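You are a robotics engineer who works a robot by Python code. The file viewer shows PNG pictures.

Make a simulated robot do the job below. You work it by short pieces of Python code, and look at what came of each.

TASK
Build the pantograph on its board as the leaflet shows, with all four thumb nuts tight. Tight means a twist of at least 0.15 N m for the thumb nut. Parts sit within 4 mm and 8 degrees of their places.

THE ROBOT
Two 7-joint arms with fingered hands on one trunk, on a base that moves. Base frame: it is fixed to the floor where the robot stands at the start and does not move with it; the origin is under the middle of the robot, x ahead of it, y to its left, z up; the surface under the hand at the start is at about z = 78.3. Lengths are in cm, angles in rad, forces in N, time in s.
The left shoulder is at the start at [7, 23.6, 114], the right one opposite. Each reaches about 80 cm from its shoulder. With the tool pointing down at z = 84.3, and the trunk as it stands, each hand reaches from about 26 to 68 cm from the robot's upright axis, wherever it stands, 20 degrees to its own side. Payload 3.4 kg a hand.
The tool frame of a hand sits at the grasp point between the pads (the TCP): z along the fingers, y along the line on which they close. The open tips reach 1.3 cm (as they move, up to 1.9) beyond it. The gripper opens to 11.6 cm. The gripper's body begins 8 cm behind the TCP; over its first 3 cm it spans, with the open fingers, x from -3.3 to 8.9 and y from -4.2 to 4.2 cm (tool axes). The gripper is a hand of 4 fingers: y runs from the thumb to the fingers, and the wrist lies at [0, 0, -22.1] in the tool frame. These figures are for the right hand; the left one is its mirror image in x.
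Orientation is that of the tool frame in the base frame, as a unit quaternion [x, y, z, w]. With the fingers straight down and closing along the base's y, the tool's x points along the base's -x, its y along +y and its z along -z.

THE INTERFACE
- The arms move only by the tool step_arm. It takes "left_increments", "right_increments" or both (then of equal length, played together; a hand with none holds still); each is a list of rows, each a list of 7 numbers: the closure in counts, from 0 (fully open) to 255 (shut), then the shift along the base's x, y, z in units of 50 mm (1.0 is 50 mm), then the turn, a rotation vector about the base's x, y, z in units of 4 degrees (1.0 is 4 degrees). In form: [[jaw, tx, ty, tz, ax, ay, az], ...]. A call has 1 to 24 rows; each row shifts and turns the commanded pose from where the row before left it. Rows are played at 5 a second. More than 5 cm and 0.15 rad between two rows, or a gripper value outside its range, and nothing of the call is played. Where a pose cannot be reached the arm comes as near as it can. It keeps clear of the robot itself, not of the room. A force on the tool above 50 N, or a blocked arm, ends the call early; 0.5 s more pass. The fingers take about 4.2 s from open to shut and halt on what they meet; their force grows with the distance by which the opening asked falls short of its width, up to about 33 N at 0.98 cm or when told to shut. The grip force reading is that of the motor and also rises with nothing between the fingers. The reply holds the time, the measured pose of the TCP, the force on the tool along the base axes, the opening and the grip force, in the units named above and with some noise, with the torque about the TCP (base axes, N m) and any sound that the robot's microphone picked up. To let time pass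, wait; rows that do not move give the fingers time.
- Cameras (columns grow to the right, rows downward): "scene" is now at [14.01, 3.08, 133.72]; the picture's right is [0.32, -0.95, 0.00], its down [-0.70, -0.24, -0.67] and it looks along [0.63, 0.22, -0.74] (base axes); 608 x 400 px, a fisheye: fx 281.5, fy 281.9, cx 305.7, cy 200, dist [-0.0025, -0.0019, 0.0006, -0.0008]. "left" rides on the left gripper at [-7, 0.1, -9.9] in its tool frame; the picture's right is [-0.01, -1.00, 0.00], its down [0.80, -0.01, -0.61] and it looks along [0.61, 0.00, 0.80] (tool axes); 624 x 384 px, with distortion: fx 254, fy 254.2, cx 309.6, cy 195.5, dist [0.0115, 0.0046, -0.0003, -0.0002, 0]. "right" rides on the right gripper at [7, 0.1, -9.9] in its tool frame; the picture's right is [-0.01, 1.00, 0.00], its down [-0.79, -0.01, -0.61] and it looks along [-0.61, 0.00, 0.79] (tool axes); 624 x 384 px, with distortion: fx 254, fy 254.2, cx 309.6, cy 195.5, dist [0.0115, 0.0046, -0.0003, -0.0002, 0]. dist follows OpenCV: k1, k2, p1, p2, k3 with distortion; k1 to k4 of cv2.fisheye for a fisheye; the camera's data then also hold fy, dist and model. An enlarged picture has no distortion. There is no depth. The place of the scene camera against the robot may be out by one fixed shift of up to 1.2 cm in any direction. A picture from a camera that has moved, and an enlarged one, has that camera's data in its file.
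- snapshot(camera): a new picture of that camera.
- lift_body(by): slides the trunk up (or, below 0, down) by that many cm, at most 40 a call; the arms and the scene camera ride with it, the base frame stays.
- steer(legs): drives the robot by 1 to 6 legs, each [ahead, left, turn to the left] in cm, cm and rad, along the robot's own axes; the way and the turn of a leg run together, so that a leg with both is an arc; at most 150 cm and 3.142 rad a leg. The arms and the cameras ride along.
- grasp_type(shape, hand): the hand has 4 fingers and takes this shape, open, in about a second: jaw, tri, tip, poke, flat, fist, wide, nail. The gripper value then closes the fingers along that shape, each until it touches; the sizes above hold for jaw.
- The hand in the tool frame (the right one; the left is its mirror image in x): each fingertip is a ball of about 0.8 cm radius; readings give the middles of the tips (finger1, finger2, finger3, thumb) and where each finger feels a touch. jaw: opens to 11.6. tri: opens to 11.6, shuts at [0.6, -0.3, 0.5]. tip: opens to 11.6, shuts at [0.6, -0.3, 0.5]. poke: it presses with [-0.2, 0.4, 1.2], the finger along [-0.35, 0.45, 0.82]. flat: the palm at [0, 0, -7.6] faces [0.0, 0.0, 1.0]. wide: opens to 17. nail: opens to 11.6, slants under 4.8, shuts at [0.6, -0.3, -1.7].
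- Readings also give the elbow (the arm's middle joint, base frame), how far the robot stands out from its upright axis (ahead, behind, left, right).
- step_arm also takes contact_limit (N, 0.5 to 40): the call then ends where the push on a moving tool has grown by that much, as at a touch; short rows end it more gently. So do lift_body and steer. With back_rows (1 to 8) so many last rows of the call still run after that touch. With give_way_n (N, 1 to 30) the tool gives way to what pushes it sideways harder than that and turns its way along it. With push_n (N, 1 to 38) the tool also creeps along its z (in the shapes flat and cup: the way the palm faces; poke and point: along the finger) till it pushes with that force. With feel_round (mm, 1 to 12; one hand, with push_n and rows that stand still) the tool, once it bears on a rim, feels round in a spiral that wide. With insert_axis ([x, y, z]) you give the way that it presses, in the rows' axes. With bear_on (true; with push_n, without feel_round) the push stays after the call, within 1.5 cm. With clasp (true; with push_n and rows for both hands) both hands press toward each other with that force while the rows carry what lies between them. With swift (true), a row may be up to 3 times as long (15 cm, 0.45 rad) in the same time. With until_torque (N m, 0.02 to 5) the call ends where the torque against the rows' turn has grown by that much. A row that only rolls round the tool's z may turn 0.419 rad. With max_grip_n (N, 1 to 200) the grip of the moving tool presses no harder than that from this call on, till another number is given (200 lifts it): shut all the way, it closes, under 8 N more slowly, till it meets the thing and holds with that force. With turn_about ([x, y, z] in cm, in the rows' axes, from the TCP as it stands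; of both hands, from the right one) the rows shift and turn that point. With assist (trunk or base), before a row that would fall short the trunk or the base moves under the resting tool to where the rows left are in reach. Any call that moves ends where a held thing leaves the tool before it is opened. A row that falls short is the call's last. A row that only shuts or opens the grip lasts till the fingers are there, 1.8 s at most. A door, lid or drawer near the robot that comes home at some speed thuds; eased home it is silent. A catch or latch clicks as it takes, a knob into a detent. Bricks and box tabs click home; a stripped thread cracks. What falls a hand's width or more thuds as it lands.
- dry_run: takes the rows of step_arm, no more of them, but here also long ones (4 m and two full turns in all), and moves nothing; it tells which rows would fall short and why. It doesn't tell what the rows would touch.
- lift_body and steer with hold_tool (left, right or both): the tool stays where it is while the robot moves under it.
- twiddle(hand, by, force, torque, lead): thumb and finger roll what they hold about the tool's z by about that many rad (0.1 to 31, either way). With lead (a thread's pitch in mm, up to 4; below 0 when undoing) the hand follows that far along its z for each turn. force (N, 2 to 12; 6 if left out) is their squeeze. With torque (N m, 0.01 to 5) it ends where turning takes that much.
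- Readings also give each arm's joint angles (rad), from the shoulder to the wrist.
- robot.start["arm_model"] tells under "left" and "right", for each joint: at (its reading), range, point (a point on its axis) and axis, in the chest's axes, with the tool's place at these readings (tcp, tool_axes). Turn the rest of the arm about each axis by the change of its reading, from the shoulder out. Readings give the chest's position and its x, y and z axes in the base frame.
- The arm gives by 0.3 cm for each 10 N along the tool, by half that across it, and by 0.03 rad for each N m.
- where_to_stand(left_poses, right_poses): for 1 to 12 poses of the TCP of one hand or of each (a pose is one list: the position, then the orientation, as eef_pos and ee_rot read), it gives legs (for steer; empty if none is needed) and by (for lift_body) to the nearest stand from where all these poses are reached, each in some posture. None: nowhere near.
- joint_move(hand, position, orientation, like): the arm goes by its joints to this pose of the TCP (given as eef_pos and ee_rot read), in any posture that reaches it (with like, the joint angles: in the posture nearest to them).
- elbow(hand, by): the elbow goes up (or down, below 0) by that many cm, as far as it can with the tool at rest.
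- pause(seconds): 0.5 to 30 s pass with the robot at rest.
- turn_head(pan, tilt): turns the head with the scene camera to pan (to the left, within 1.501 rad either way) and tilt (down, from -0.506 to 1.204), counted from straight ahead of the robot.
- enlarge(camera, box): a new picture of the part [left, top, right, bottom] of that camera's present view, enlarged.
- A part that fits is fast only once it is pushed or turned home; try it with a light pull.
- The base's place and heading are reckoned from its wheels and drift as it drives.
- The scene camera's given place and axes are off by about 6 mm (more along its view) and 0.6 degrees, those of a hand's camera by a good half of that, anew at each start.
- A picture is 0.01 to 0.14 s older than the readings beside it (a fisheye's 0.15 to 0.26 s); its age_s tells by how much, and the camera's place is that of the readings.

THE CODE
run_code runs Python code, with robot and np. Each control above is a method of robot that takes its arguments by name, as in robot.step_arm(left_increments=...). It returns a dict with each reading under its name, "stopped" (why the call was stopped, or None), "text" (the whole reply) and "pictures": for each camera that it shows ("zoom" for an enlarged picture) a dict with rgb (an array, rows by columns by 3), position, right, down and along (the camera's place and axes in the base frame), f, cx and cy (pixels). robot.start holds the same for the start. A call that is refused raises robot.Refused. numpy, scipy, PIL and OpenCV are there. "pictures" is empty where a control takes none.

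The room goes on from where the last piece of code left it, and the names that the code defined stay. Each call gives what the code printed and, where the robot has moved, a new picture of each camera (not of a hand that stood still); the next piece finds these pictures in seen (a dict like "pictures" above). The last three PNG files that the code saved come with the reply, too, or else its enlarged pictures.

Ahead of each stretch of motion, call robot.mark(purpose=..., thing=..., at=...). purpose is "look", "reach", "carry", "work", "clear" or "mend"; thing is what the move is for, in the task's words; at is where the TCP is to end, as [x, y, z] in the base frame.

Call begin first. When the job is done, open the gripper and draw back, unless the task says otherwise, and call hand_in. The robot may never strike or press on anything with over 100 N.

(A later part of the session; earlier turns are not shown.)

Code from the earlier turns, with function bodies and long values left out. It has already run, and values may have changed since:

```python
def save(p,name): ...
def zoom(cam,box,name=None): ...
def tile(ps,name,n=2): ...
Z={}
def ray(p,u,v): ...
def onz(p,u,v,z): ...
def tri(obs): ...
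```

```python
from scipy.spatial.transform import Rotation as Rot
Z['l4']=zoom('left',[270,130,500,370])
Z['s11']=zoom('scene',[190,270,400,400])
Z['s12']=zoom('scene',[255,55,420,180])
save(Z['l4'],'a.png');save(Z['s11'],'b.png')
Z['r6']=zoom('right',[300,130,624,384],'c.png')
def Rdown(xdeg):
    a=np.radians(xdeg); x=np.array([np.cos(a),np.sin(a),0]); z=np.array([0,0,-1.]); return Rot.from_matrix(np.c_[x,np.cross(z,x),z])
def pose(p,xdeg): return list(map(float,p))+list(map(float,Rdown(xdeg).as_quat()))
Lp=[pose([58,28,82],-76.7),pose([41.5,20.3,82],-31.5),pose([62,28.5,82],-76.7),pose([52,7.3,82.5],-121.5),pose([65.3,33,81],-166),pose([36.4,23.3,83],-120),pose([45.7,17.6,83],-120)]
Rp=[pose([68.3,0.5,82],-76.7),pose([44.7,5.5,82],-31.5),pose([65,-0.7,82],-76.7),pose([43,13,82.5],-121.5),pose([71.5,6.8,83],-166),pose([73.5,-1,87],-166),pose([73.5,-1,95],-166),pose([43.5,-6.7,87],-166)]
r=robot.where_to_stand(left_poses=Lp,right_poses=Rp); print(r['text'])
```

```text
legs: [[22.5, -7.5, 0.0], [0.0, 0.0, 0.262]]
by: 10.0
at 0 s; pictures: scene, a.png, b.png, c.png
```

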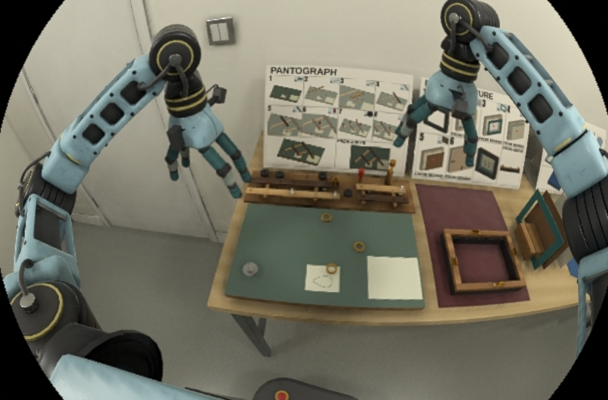

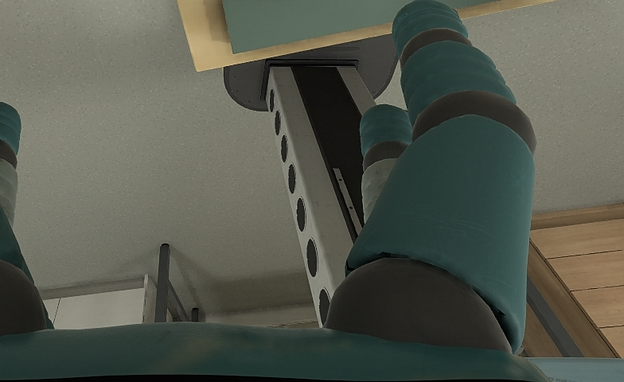

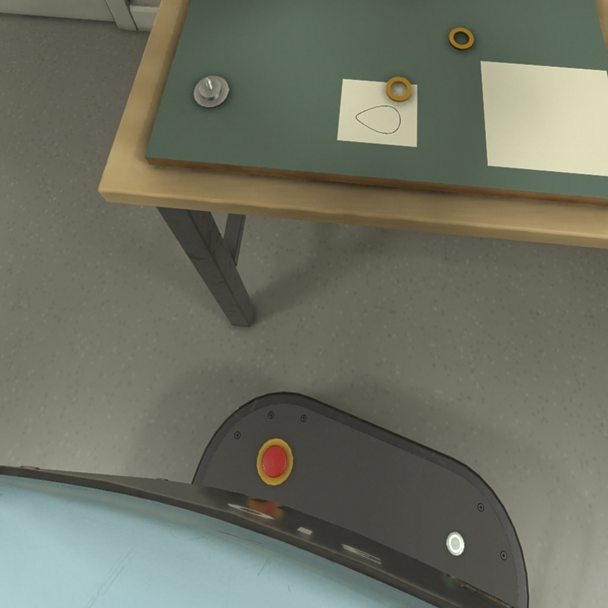

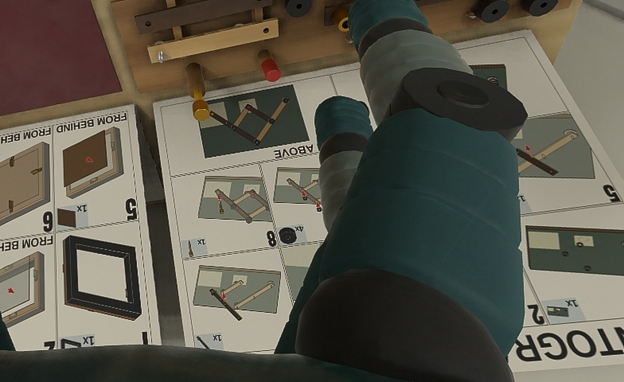

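```python
print('leg foot',onz(Z['s11'],243,325,0))
for z in (20,25,30):
    print(z,'base front',onz(Z['s11'],380,422,z),onz(Z['s11'],270,394,z),onz(Z['s11'],195,480,z),onz(Z['s11'],527,580,z))
    print('  column',onz(Z['l4'],292,67,z),onz(Z['l4'],357,67,z),onz(Z['l4'],270,67,z))
print('table corner',onz(Z['s11'],100,190,78.3),onz(Z['s11'],606,228,78.3))
print('leaflet BL',tri([(Z['s12'],44,501),(Z['r6'],531,30)]))
print('leaflet BR',tri([(Z['s12'],508,527),(Z['r6'],153,103)]))
print('leaflet grid 8/4 right',tri([(Z['s12'],410,308),(Z['r6'],279,250)]))
am=robot.start['arm_model']
def fk(side,q):
    m=am[side]; T=np.eye(4); pts=[]
    for i in range(7):
        a=np.array(m['axis'][i]);a/=np.linalg.norm(a);p=np.array(m['point'][i])
        pts.append(T[:3,:3]@p+T[:3,3])
        R=Rot.from_rotvec(a*(q[i]-m['at'][i])).as_matrix();A=np.eye(4);A[:3,:3]=R;A[:3,3]=p-R@p;T=T@A
    return T[:3,:3]@np.array(m['tcp'])+T[:3,3],T[:3,:3]@np.array(m['tool_axes']).T,np.array(pts)
from scipy.optimize import least_squares
def ik(side,p,R,base,q0):
    Rb=Rot.from_euler('z',base[2]).as_matrix(); pc=Rb.T@(np.array(p)-np.array([base[0],base[1],base[3]])); Rc=Rb.T@R
    lo,hi=np.array(am[side]['range']).T
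    def f(q):
        a,b,_=fk(side,q); return np.r_[a-pc,20*Rot.from_matrix(b@Rc.T).as_rotvec(),0.05*(q-q0)[:6]]
    s=least_squares(f,np.clip(q0,lo+.01,hi-.01),bounds=(lo,hi)); return s.x,np.linalg.norm(s.fun[:6])
for base in ([16,3,0.23,114],[19,3,0.23,114],[18,0,0.3,120]):
    print(base)
    for side,P,q0 in (('left',Lp,np.array([1.2,1.0,-0.8,1.6,-1.5,1.5,0.5])),('right',Rp,np.array([1.2,1.0,-0.8,1.6,-1.5,1.5,0.5]))):
        for p in P:
            q,e=ik(side,p[:3],Rot.from_quat(p[3:]).as_matrix(),base,q0); print(' ',side,p[:3],q.round(2),round(e,2))
```

```text
leg foot [30.513 27.237  0.   ]
20 base front [23.457  0.077 20.   ] [21.375 16.237 20.   ] [ 9.318 22.197 20.   ] [ 14.299 -21.917  20.   ]
  column [-10.14    3.078  20.   ] [ -9.981 -14.189  20.   ] [-10.193   8.924  20.   ]
25 base front [23.042  0.209 25.   ] [21.051 15.658 25.   ] [ 9.524 21.357 25.   ] [ 14.286 -20.818  25.   ]
  column [-7.013  4.538 25.   ] [ -6.863 -11.79   25.   ] [-7.064 10.066 25.   ]
30 base front [22.626  0.341 30.   ] [20.727 15.08  30.   ] [ 9.731 20.516 30.   ] [ 14.273 -19.719  30.   ]
  column [-3.887  5.998 30.   ] [-3.745 -9.39  30.   ] [-3.935 11.208 30.   ]
table corner [26.047 29.027 78.3  ] [ 36.951 -12.611  78.3  ]
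leaflet BL (array([68.02, 34.41, 80.03]), [0.05, 0.05])
leaflet BR (array([76.89, -5.47, 80.84]), [0.1, 0.1])
leaflet grid 8/4 right (array([84.63,  6.99, 95.11]), [0.05, 0.05])
[16, 3, 0.23, 114]
  left [58.0, 28.0, 82.0] [ 1.08  0.68 -1.27  1.72 -1.94  1.61  0.98] 0.0
  left [41.5, 20.3, 82.0] [ 0.97  0.8  -1.4   2.37 -2.05  1.67  2.3 ] 0.0
  left [62.0, 28.5, 82.0] [ 1.13  0.57 -1.27  1.51 -1.94  1.59  0.88] 0.0
  left [52.0, 7.3, 82.5] [ 1.16  0.2  -1.48  1.76 -1.96  1.65  0.74] 0.0
  left [65.3, 33.0, 81.0] [ 1.15  0.54 -1.25  1.28 -1.94  1.55 -0.87] 0.0
  left [36.4, 23.3, 83.0] [ 1.51  0.94 -1.93  2.51 -1.88  1.38  0.86] 1.28
  left [45.7, 17.6, 83.0] [ 1.06  0.64 -1.41  2.2  -1.99  1.68  0.75] 0.0
  right [68.3, 0.5, 82.0] [ 1.13  0.57 -1.28  1.52 -1.94  1.6   0.89] 0.0
  right [44.7, 5.5, 82.0] [ 1.06  0.51 -1.5   2.22 -2.03  1.69  0.88] 0.0
  right [65.0, -0.7, 82.0] [ 1.09  0.66 -1.27  1.7  -1.94  1.61  0.97] 0.0
  right [43.0, 13.0, 82.5] [ 1.14  0.21 -1.55  1.99 -1.99  1.67  2.53] 0.0
  right [71.5, 6.8, 83.0] [ 1.23  0.31 -1.31  1.18 -1.93  1.59  2.38] 0.0
  right [73.5, -1.0, 87.0] [ 1.25  0.53 -1.23  1.32 -1.88  1.67  2.29] 0.0
  right [73.5, -1.0, 95.0] [ 1.38  0.52 -1.18  1.33 -1.8   1.81  2.3 ] 0.0
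  right [43.5, -6.7, 87.0] [ 0.69  0.85 -0.99  2.51 -1.94  1.95  3.  ] 2.2
[19, 3, 0.23, 114]
  left [58.0, 28.0, 82.0] [ 1.05  0.76 -1.26  1.86 -1.95  1.61  1.04] 0.0
  left [41.5, 20.3, 82.0] [ 0.94  0.84 -1.43  2.47 -2.09  1.67  2.36] 0.0
  left [62.0, 28.5, 82.0] [ 1.09  0.66 -1.27  1.67 -1.94  1.6   0.95] 0.0
  left [52.0, 7.3, 82.5] [ 1.15  0.23 -1.5   1.88 -1.97  1.66  0.83] 0.0
  left [65.3, 33.0, 81.0] [ 1.1   0.64 -1.24  1.46 -1.94  1.56 -0.79] 0.0
  left [36.4, 23.3, 83.0] [ 2.05  0.6  -2.44  2.51 -1.67  0.95  0.98] 3.12
  left [45.7, 17.6, 83.0] [ 1.03  0.68 -1.43  2.31 -2.01  1.69  0.82] 0.0
  right [68.3, 0.5, 82.0] [ 1.1   0.62 -1.28  1.66 -1.94  1.61  0.98] 0.0
  right [44.7, 5.5, 82.0] [ 1.06  0.47 -1.55  2.28 -2.05  1.7   0.98] 0.0
  right [65.0, -0.7, 82.0] [ 1.06  0.7  -1.28  1.83 -1.95  1.62  1.06] 0.0
  right [43.0, 13.0, 82.5] [ 1.14  0.17 -1.59  2.04 -1.99  1.68  2.63] 0.0
  right [71.5, 6.8, 83.0] [ 1.2   0.37 -1.31  1.35 -1.93  1.61  2.49] 0.0
  right [73.5, -1.0, 87.0] [ 1.22  0.59 -1.23  1.49 -1.87  1.68  2.39] 0.0
  right [73.5, -1.0, 95.0] [ 1.35  0.59 -1.17  1.5  -1.78  1.83  2.41] 0.0
  right [43.5, -6.7, 87.0] [ 0.61  0.79 -0.97  2.51 -1.96  2.01  3.  ] 3.84
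[18, 0, 0.3, 120]
  left [58.0, 28.0, 82.0] [ 0.99  0.65 -1.32  1.63 -2.03  1.49  0.88] 0.0
  left [41.5, 20.3, 82.0] [ 0.83  0.85 -1.47  2.29 -2.23  1.55  2.15] 0.0
  left [62.0, 28.5, 82.0] [ 1.04  0.54 -1.31  1.42 -2.01  1.48  0.78] 0.0
  left [52.0, 7.3, 82.5] [ 1.04  0.23 -1.55  1.75 -2.09  1.56  0.66] 0.0
  left [65.3, 33.0, 81.0] [ 1.07  0.47 -1.29  1.16 -1.99  1.43 -0.98] 0.0
  left [36.4, 23.3, 83.0] [ 0.73  1.08 -1.43  2.49 -2.29  1.51  0.58] 0.0
  left [45.7, 17.6, 83.0] [ 0.93  0.68 -1.47  2.15 -2.15  1.58  0.62] 0.0
  right [68.3, 0.5, 82.0] [ 1.02  0.59 -1.32  1.54 -2.02  1.49  0.98] 0.0
  right [44.7, 5.5, 82.0] [ 0.95  0.45 -1.61  2.12 -2.2   1.6   0.94] 0.0
  right [65.0, -0.7, 82.0] [ 0.98  0.67 -1.33  1.71 -2.04  1.5   1.07] 0.0
  right [43.0, 13.0, 82.5] [ 1.02  0.16 -1.64  1.88 -2.13  1.59  2.58] 0.0
  right [71.5, 6.8, 83.0] [ 1.12  0.33 -1.34  1.2  -1.99  1.49  2.47] 0.0
  right [73.5, -1.0, 87.0] [ 1.12  0.58 -1.26  1.41 -1.94  1.57  2.39] 0.0
  right [73.5, -1.0, 95.0] [ 1.25  0.61 -1.21  1.48 -1.85  1.72  2.43] 0.0
  right [43.5, -6.7, 87.0] [ 0.39  0.79 -1.03  2.51 -2.33  1.92  3.  ] 1.42
at 0 s; pictures: none, as the robot has not moved
```

```python
import cv2
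def proj(p,X):
    d=np.atleast_2d(X)-np.array(p['position']); z=d@np.array(p['along'])
    return np.c_[p['cx']+p['f']*(d@np.array(p['right']))/z,p['cy']+p['f']*(d@np.array(p['down']))/z]
def sph(p,c,r,n=60):
    o=np.array(p['position']);d=c-o;L=np.linalg.norm(d);d/=L
    a=np.cross(d,[0.3,0.5,1]);a/=np.linalg.norm(a);b=np.cross(d,a);t=np.linspace(0,2*np.pi,n)
    return proj(p,c-d*r*r/L+r*np.sqrt(1-r*r/L/L)*(np.outer(np.cos(t),a)+np.outer(np.sin(t),b)))
S=robot.start
ims=[]
for side in ('left','right'):
    R=Rot.from_quat(S[side+'_ee_rot']).as_matrix();P=np.array(S[side+'_eef_pos'])
    for j,b in enumerate(([110,115,230,235],[390,115,510,235])):
        p=zoom(side,b); Z[side+'f%d'%j]=p; im=np.asarray(p['rgb']).astype(np.uint8).copy()
        for t in S[side+'_fingertips']:
            for q in sph(p,P+R@np.array(t),0.8): cv2.circle(im,(int(round(q[0])),int(round(q[1]))),1,(255,0,0),-1)
        ims.append(im)
    print(side,R.T@(p['position']-P),R.T@p['right'],R.T@p['down'],R.T@p['along'])
tile(ims,'a.png')
r=robot.snapshot(camera='left'); print(r.keys()); print(r['text'][:600]); print({k:v for k,v in r['pictures']['left'].items() if k!='rgb'})
for i in range(4):
    r=robot.snapshot(camera='left'); print(r.get('left_eef_pos'),r.get('left_ee_rot'),r['pictures']['left']['position'],r['pictures']['left']['along'].tolist())
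```

```text
left [-7.    -0.024 -9.934] [-0.007 -1.     0.003] [ 0.795 -0.007 -0.606] [ 0.606 -0.001  0.796]
right [ 7.13   0.11  -9.856] [-0.01  1.   -0.  ] [-0.794 -0.008 -0.608] [-0.608 -0.006  0.794]
dict_keys(['stopped', 'text', 'taken', 'pictures'])
taken
{'position': array([ 47.35,  29.93, 111.94]), 'right': array([ 0.009, -1.   , -0.001]), 'down': array([-0.794, -0.007,  0.608]), 'along': array([-0.608, -0.004, -0.794]), 'f': 254.0, 'cx': 309.6, 'cy': 195.5, 'fy': 254.2, 'dist': array([ 0.011,  0.005, -0.   , -0.   ,  0.   ]), 'model': 'radial', 'age_s': 0.045}
None None [ 47.35  29.93 111.94] [-0.6075, -0.0042, -0.7943]
None None [ 47.35  29.93 111.94] [-0.6075, -0.0042, -0.7943]
None None [ 47.35  29.93 111.94] [-0.6075, -0.0042, -0.7943]
None None [ 47.35  29.93 111.94] [-0.6075, -0.0042, -0.7943]
at 0 s; pictures: a.png
```

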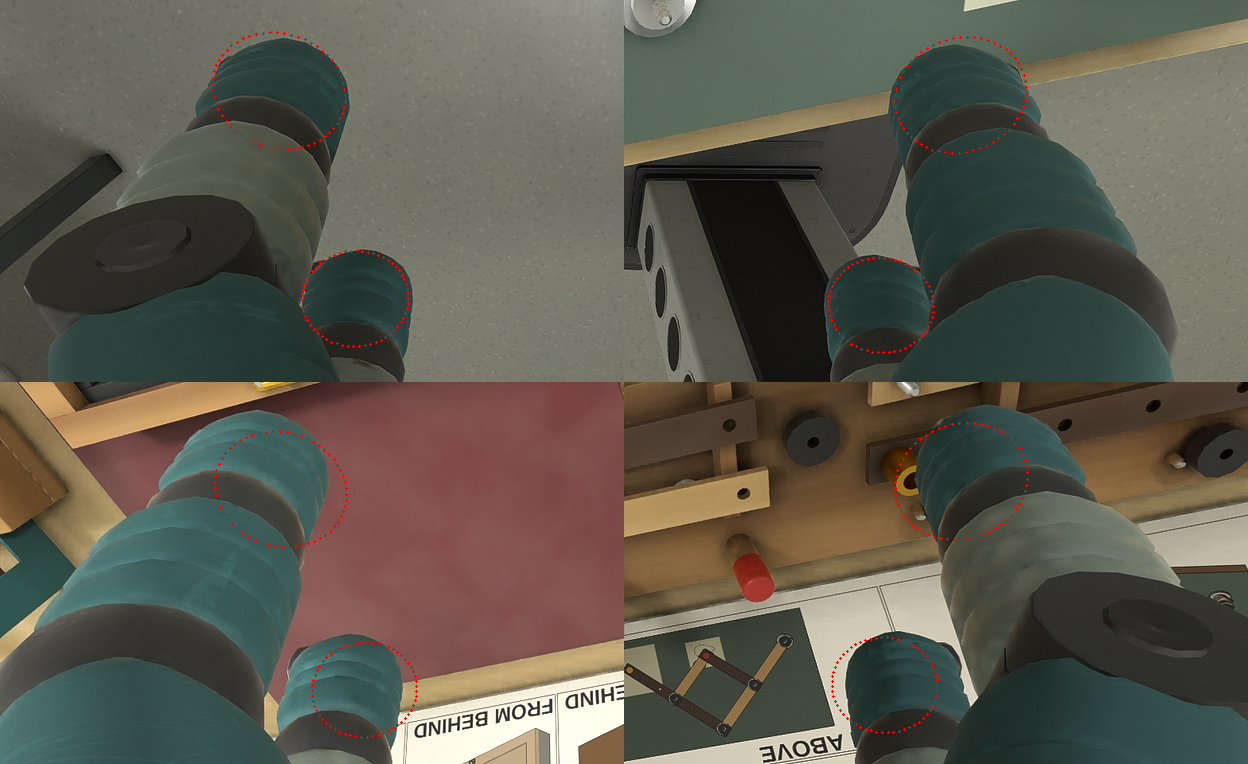

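```python
Lp=[pose([57.6,28,82],-76.7),pose([41.5,20.3,82],-31.5),pose([41.5,20.3,88],-31.5),pose([62,28.5,82],-76.7),pose([52,7.3,82.5],-121.5),pose([65.3,33,80.5],-120),pose([36.4,23.3,83],-120),pose([36.4,23.3,88],-120),pose([45.7,17.6,83],-120),pose([69,16,80.5],-120),pose([55,12,83],-120)]
Rp=[pose([68.3,0.5,82],-76.7),pose([44.7,5.5,82],-31.5),pose([65,-0.7,82],-76.7),pose([43,13,82.5],-121.5),pose([71.5,6.8,83],-120),pose([73.5,-1,87],-120),pose([73.5,-1,95],-120),pose([43.5,-6.7,87],-120),pose([43.5,-6.7,93],-120),pose([40,8.3,84],-120)]
q0=np.array([1.2,1.0,-0.8,1.6,-1.5,1.5,0.5])
for base in ([16,-3,0.3,120],[15,-2,0.25,120],[14,-1,0.25,120],[14,-1,0.25,114],[13,0,0.25,118]):
    print(base)
    Rb=Rot.from_euler('z',base[2]).as_matrix(); print('leg',Rb.T@np.array([30.5-base[0],27.2-base[1],0]))
    for side,P in (('left',Lp),('right',Rp)):
        Q=[ik(side,p[:3],Rot.from_quat(p[3:]).as_matrix(),base,q0) for p in P]
        print(' ',side,'err',np.array([e for q,e in Q]).round(1),'j4',np.array([q[3] for q,e in Q]).round(2),'j2min',min(q[1] for q,e in Q).round(2),'j6max',max(q[5] for q,e in Q).round(2))
```

```text
[16, -3, 0.3, 120]
leg [22.777 24.566  0.   ]
  left err [0.  0.  0.  0.  0.  0.  0.  0.1 0.  0.  0. ] j4 [1.53 2.23 2.34 1.28 1.72 0.94 2.42 2.51 2.09 0.64 1.65] j2min -0.05 j6max 1.63
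  right err [0.  0.  0.  0.  0.  0.  0.  0.  0.6 0. ] j4 [1.36 1.98 1.55 1.72 0.94 1.21 1.28 2.47 2.51 1.98] j2min 0.08 j6max 1.7
[15, -2, 0.25, 120]
leg [22.242 24.457  0.   ]
  left err [0.  0.  0.  0.  0.  0.  0.  0.3 0.  0.  0. ] j4 [1.55 2.24 2.35 1.3  1.71 0.98 2.43 2.51 2.1  0.66 1.65] j2min -0.01 j6max 1.63
  right err [0. 0. 0. 0. 0. 0. 0. 0. 0. 0.] j4 [1.26 1.95 1.47 1.7  0.79 1.08 1.16 2.43 2.5  1.97] j2min 0.07 j6max 1.76
[14, -1, 0.25, 120]
leg [22.964 23.241  0.   ]
  left err [0. 0. 0. 0. 0. 0. 0. 0. 0. 0. 0.] j4 [1.51 2.2  2.31 1.25 1.65 0.91 2.4  2.5  2.05 0.45 1.59] j2min -0.14 j6max 1.64
  right err [0. 0. 0. 0. 0. 0. 0. 0. 0. 0.] j4 [1.24 1.96 1.45 1.72 0.75 1.04 1.13 2.43 2.5  1.99] j2min 0.07 j6max 1.75
[14, -1, 0.25, 114]
leg [22.964 23.241  0.   ]
  left err [0.  0.  0.  0.  0.  0.  0.  0.9 0.  0.  0. ] j4 [1.6  2.31 2.36 1.35 1.74 1.05 2.51 2.51 2.14 0.72 1.68] j2min -0.01 j6max 1.74
  right err [0.  0.  0.  0.  0.  0.  0.  0.  0.1 0. ] j4 [1.34 2.06 1.54 1.81 0.9  1.12 1.13 2.5  2.51 2.07] j2min 0.12 j6max 1.79
[13, 0, 0.25, 118]
leg [23.685 22.025  0.   ]
  left err [0.  0.  0.  0.  0.  0.  0.  0.  0.  0.1 0. ] j4 [1.5  2.2  2.29 1.23 1.62 0.89 2.41 2.49 2.04 0.21 1.56] j2min -0.28 j6max 1.68
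  right err [0. 0. 0. 0. 0. 0. 0. 0. 0. 0.] j4 [1.25 2.01 1.46 1.78 0.78 1.03 1.09 2.46 2.51 2.04] j2min 0.11 j6max 1.77
at 0 s; pictures: none, as the robot has not moved
```

```python
robot.mark(purpose="reach",thing="pantograph board and its parts",at=[46.2,36.2,108.0])
r=robot.lift_body(by=6); print(r['text'])
r=robot.steer(legs=[[14.3,-4.6,0.25]]); print(r['text'])
last=r
```

```text
clock: 1.3
left_eef_pos: [40.43, 29.85, 108.15]
left_ee_rot: [-0.001, 1.0, -0.001, -0.001]
left_wrist_force: [-0.4, -0.3, 0.3]
left_torque: [0.01, 0.01, 0.0]
left_grip_width: 11.61
left_grasp_force: 0.1
left_shape: jaw
left_fingertips: [[-1.91, 6.6, 0.47], [1.86, 6.63, 0.45], [1.92, -6.62, 0.49], [-1.91, -6.61, 0.55]]
left_joint angles: [1.196, 1.173, -0.805, 2.04, -1.508, 2.007, -0.745]
left_elbow: [19.21, 47.95, 117.42]
right_eef_pos: [55.94, -6.19, 112.85]
right_ee_rot: [0.0, 1.0, 0.0, -0.001]
right_wrist_force: [0.2, -0.2, -0.3]
right_torque: [0.02, -0.01, 0.0]
right_grip_width: 11.6
right_grasp_force: 0.1
right_shape: jaw
right_fingertips: [[1.9, 6.61, 0.48], [-1.87, 6.64, 0.52], [-1.86, -6.57, 0.54], [1.9, -6.59, 0.5]]
right_joint angles: [1.695, 0.155, -1.227, 0.976, -1.676, 1.939, 2.393]
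right_elbow: [33.99, -25.22, 124.56]
trunk travel left (down, up): [-70.7, 23.3]
robot x, y, heading: [0.33, -0.17, -0.003]
stands out: [61.0, 26.3, 55.6, 32.6]
chest position: [0.43, 0.16, 120.04]
chest axes: [[1.0, 0.0, -0.003], [0.0, 1.0, -0.0011], [0.003, 0.0011, 1.0]]
head pan, tilt: [0.328, 0.834]
clock: 3.2
left_eef_pos: [46.48, 35.94, 108.02]
left_ee_rot: [-0.123, 0.992, -0.001, -0.002]
left_wrist_force: [0.1, 0.2, -0.5]
left_torque: [0.01, 0.03, -0.03]
left_grip_width: 11.61
left_grasp_force: 0.0
left_shape: jaw
left_fingertips: [[-1.91, 6.6, 0.47], [1.86, 6.63, 0.45], [1.92, -6.62, 0.49], [-1.91, -6.61, 0.55]]
left_joint angles: [1.197, 1.173, -0.803, 2.04, -1.508, 2.009, -0.745]
left_elbow: [21.85, 48.85, 117.4]
right_eef_pos: [70.45, 4.65, 112.85]
right_ee_rot: [-0.123, 0.992, -0.001, -0.002]
right_wrist_force: [-1.0, -0.4, 0.0]
right_torque: [0.03, -0.02, -0.01]
right_grip_width: 11.6
right_grasp_force: 0.1
right_shape: jaw
right_fingertips: [[1.9, 6.61, 0.48], [-1.87, 6.64, 0.52], [-1.86, -6.57, 0.54], [1.9, -6.59, 0.5]]
right_joint angles: [1.696, 0.154, -1.227, 0.972, -1.676, 1.941, 2.391]
right_elbow: [53.56, -18.98, 124.16]
trunk travel left (down, up): [-70.7, 23.3]
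robot x, y, heading: [14.41, -3.14, 0.251]
stands out: [61.1, 26.3, 55.5, 32.6]
chest position: [15.05, -2.69, 120.05]
chest axes: [[0.97, 0.2432, -0.0043], [-0.2432, 0.97, -0.001], [0.004, 0.002, 1.0]]
head pan, tilt: [0.328, 0.834]
at 3 s; pictures: scene, right, left
```

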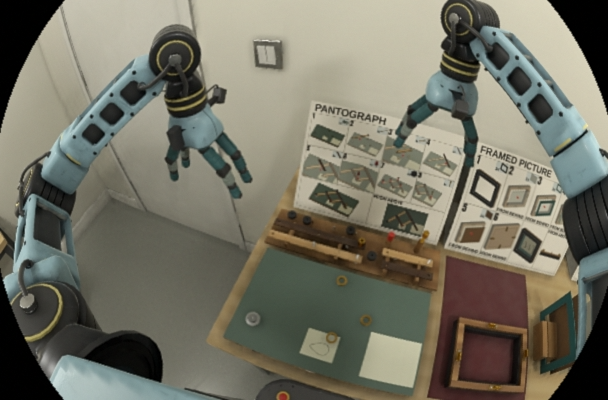

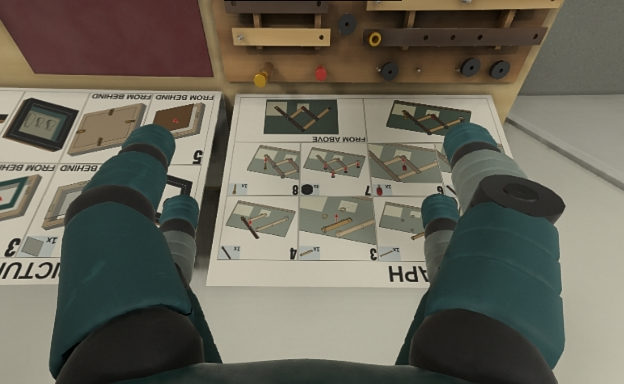

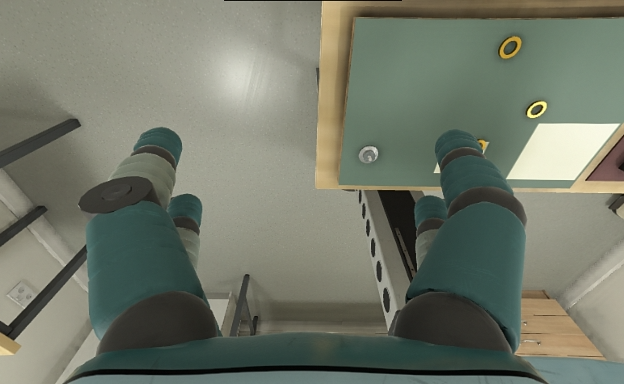

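```python
for k,b in dict(L1=[262,92,342,140],L2=[295,190,380,248],L3=[225,190,300,248],L4=[240,140,370,198],L5=[365,140,450,198],L6=[385,92,475,142]).items(): Z[k]=zoom('right',b)
tile([Z['L%d'%i] for i in range(1,7)],'a.png')
for k,b in dict(r11=[220,0,340,90],r12=[320,0,440,90],r13=[430,0,560,90],r14=[200,70,340,160]).items(): Z[k]=zoom('right',b)
tile([Z['r1%d'%i] for i in range(1,5)],'b.png')
for k,b in dict(l11=[320,125,424,195],l12=[465,10,565,80],l13=[490,80,624,150],l14=[320,0,424,60]).items(): Z[k]=zoom('left',b)
tile([Z['l1%d'%i] for i in range(1,5)],'c.png')
```

```text
at 3 s; pictures: a.png, b.png, c.png
```

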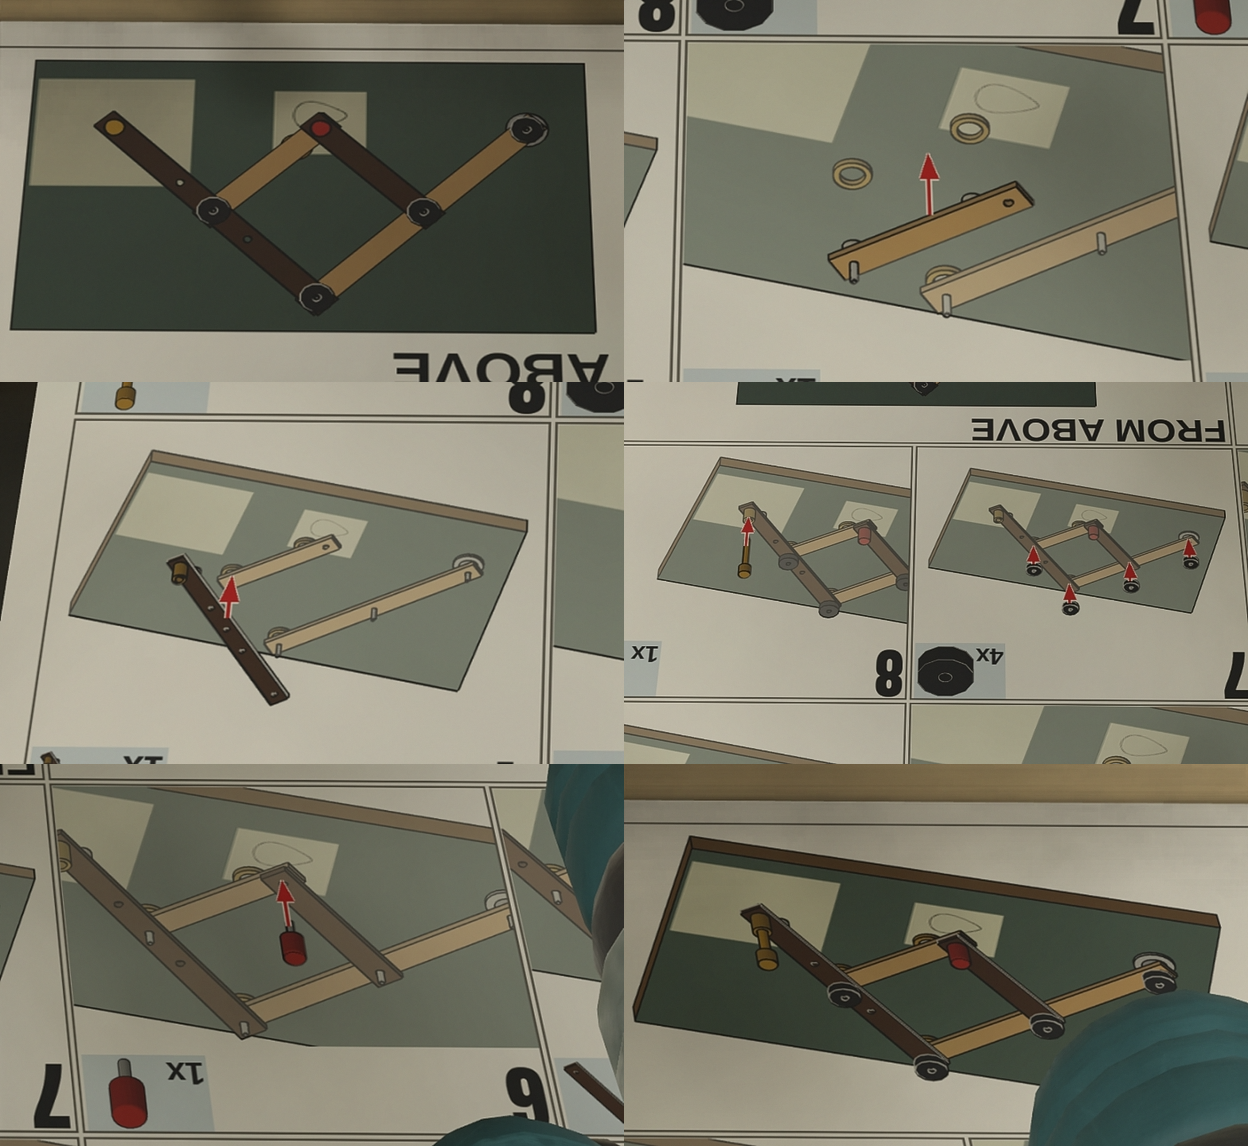

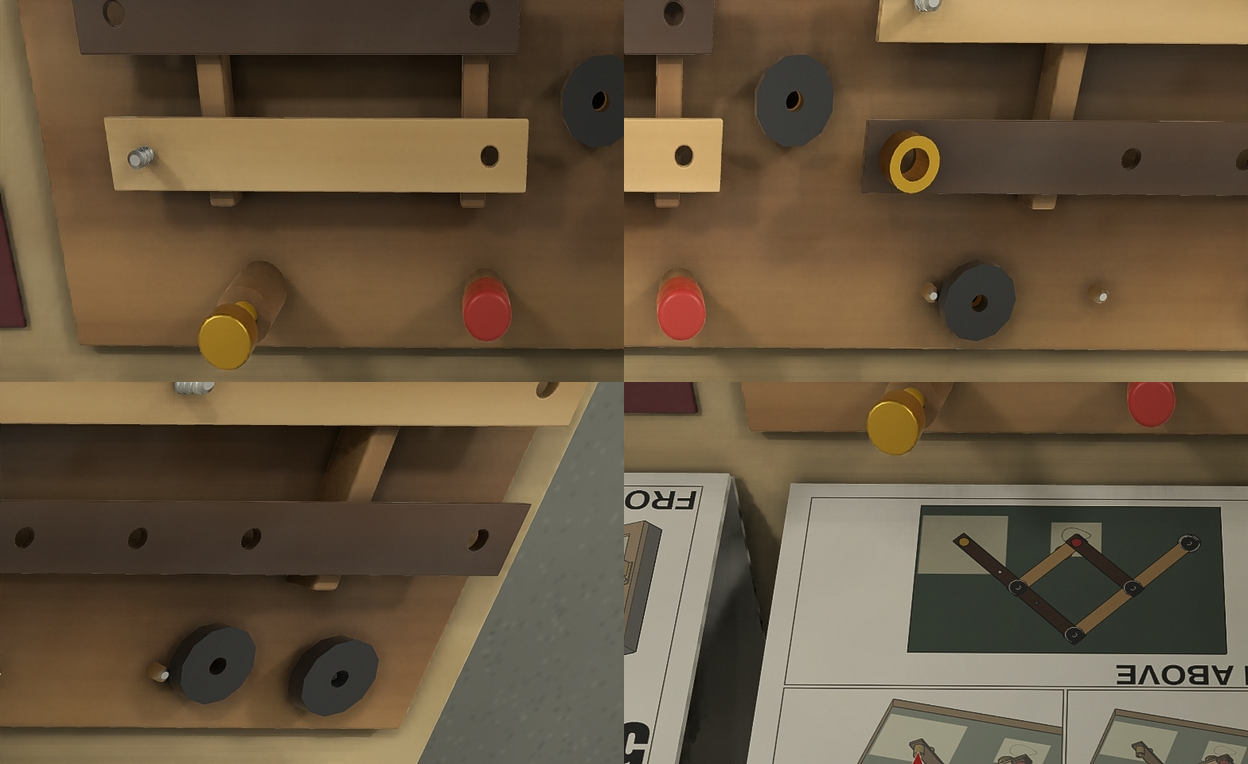

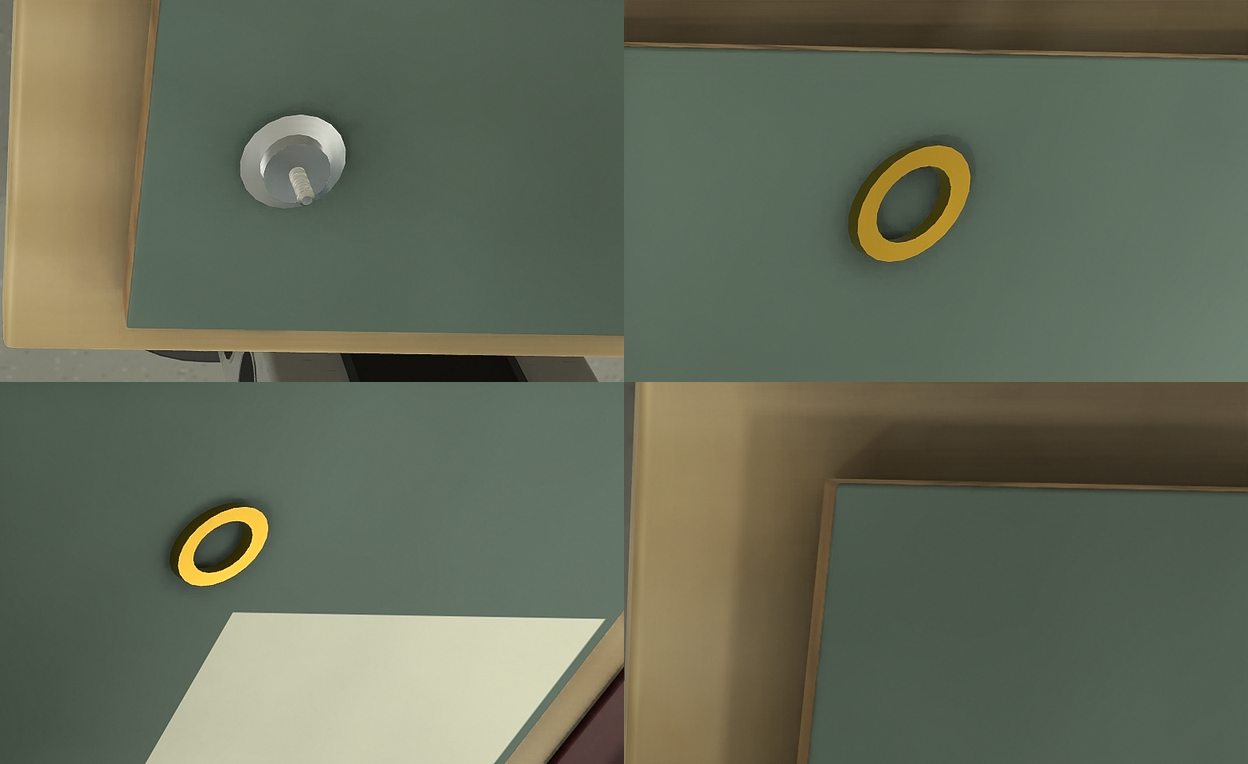

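```python
for k,b in dict(t1=[268,205,318,255],t2=[322,220,372,270],t3=[375,230,435,290],t4=[325,270,385,335]).items(): Z[k]=zoom('scene',b)
tile([Z['t%d'%i] for i in range(1,5)],'a.png')
for k,b in dict(t5=[222,300,272,350],t6=[298,320,348,370],t7=[355,330,425,400],t8=[380,195,440,255]).items(): Z[k]=zoom('scene',b)
tile([Z['t%d'%i] for i in range(5,9)],'b.png')
for k in ('t1','r11','l11'): print(k,{a:b for a,b in Z[k].items() if a!='rgb'})
for side,k in (('left','l11'),('right','r11')):
    R=Rot.from_quat(last[side+'_ee_rot']).as_matrix();P=np.array(last[side+'_eef_pos']);p=Z[k]
    print(side,R.T@(p['position']-P),R.T@p['right'],R.T@p['down'],R.T@p['along'], last[side+'_ee_rot'])
```

```text
t1 {'position': array([ 27.66,   3.51, 139.72]), 'right': array([ 0.543, -0.84 , -0.001]), 'down': array([-0.625, -0.404, -0.668]), 'along': array([ 0.561,  0.363, -0.744]), 'f': 2268.1, 'cx': 408.5, 'cy': 58.0, 'age_s': 0.227}
r11 {'position': array([ 63.82,   3.08, 122.6 ]), 'right': array([-0.233,  0.973, -0.001]), 'down': array([0.776, 0.187, 0.603]), 'along': array([ 0.586,  0.139, -0.798]), 'f': 1099.9, 'cx': 439.3, 'cy': 836.5, 'age_s': 0.052}
l11 {'position': array([ 53.56,  37.67, 118.06]), 'right': array([ 0.253, -0.968,  0.003]), 'down': array([-0.766, -0.198,  0.611]), 'along': array([-0.591, -0.157, -0.792]), 'f': 1388.8, 'cx': -28.5, 'cy': 384.6, 'age_s': 0.023}
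left [ -7.246  -0.067 -10.071] [-0.009 -1.    -0.002] [ 0.794 -0.006 -0.608] [ 0.608 -0.007  0.794] [-0.123, 0.992, -0.001, -0.002]
right [ 6.854  0.082 -9.721] [-0.012  1.    -0.   ] [-0.795 -0.009 -0.606] [-0.606 -0.007  0.795] [-0.123, 0.992, -0.001, -0.002]
at 3 s; pictures: a.png, b.png
```

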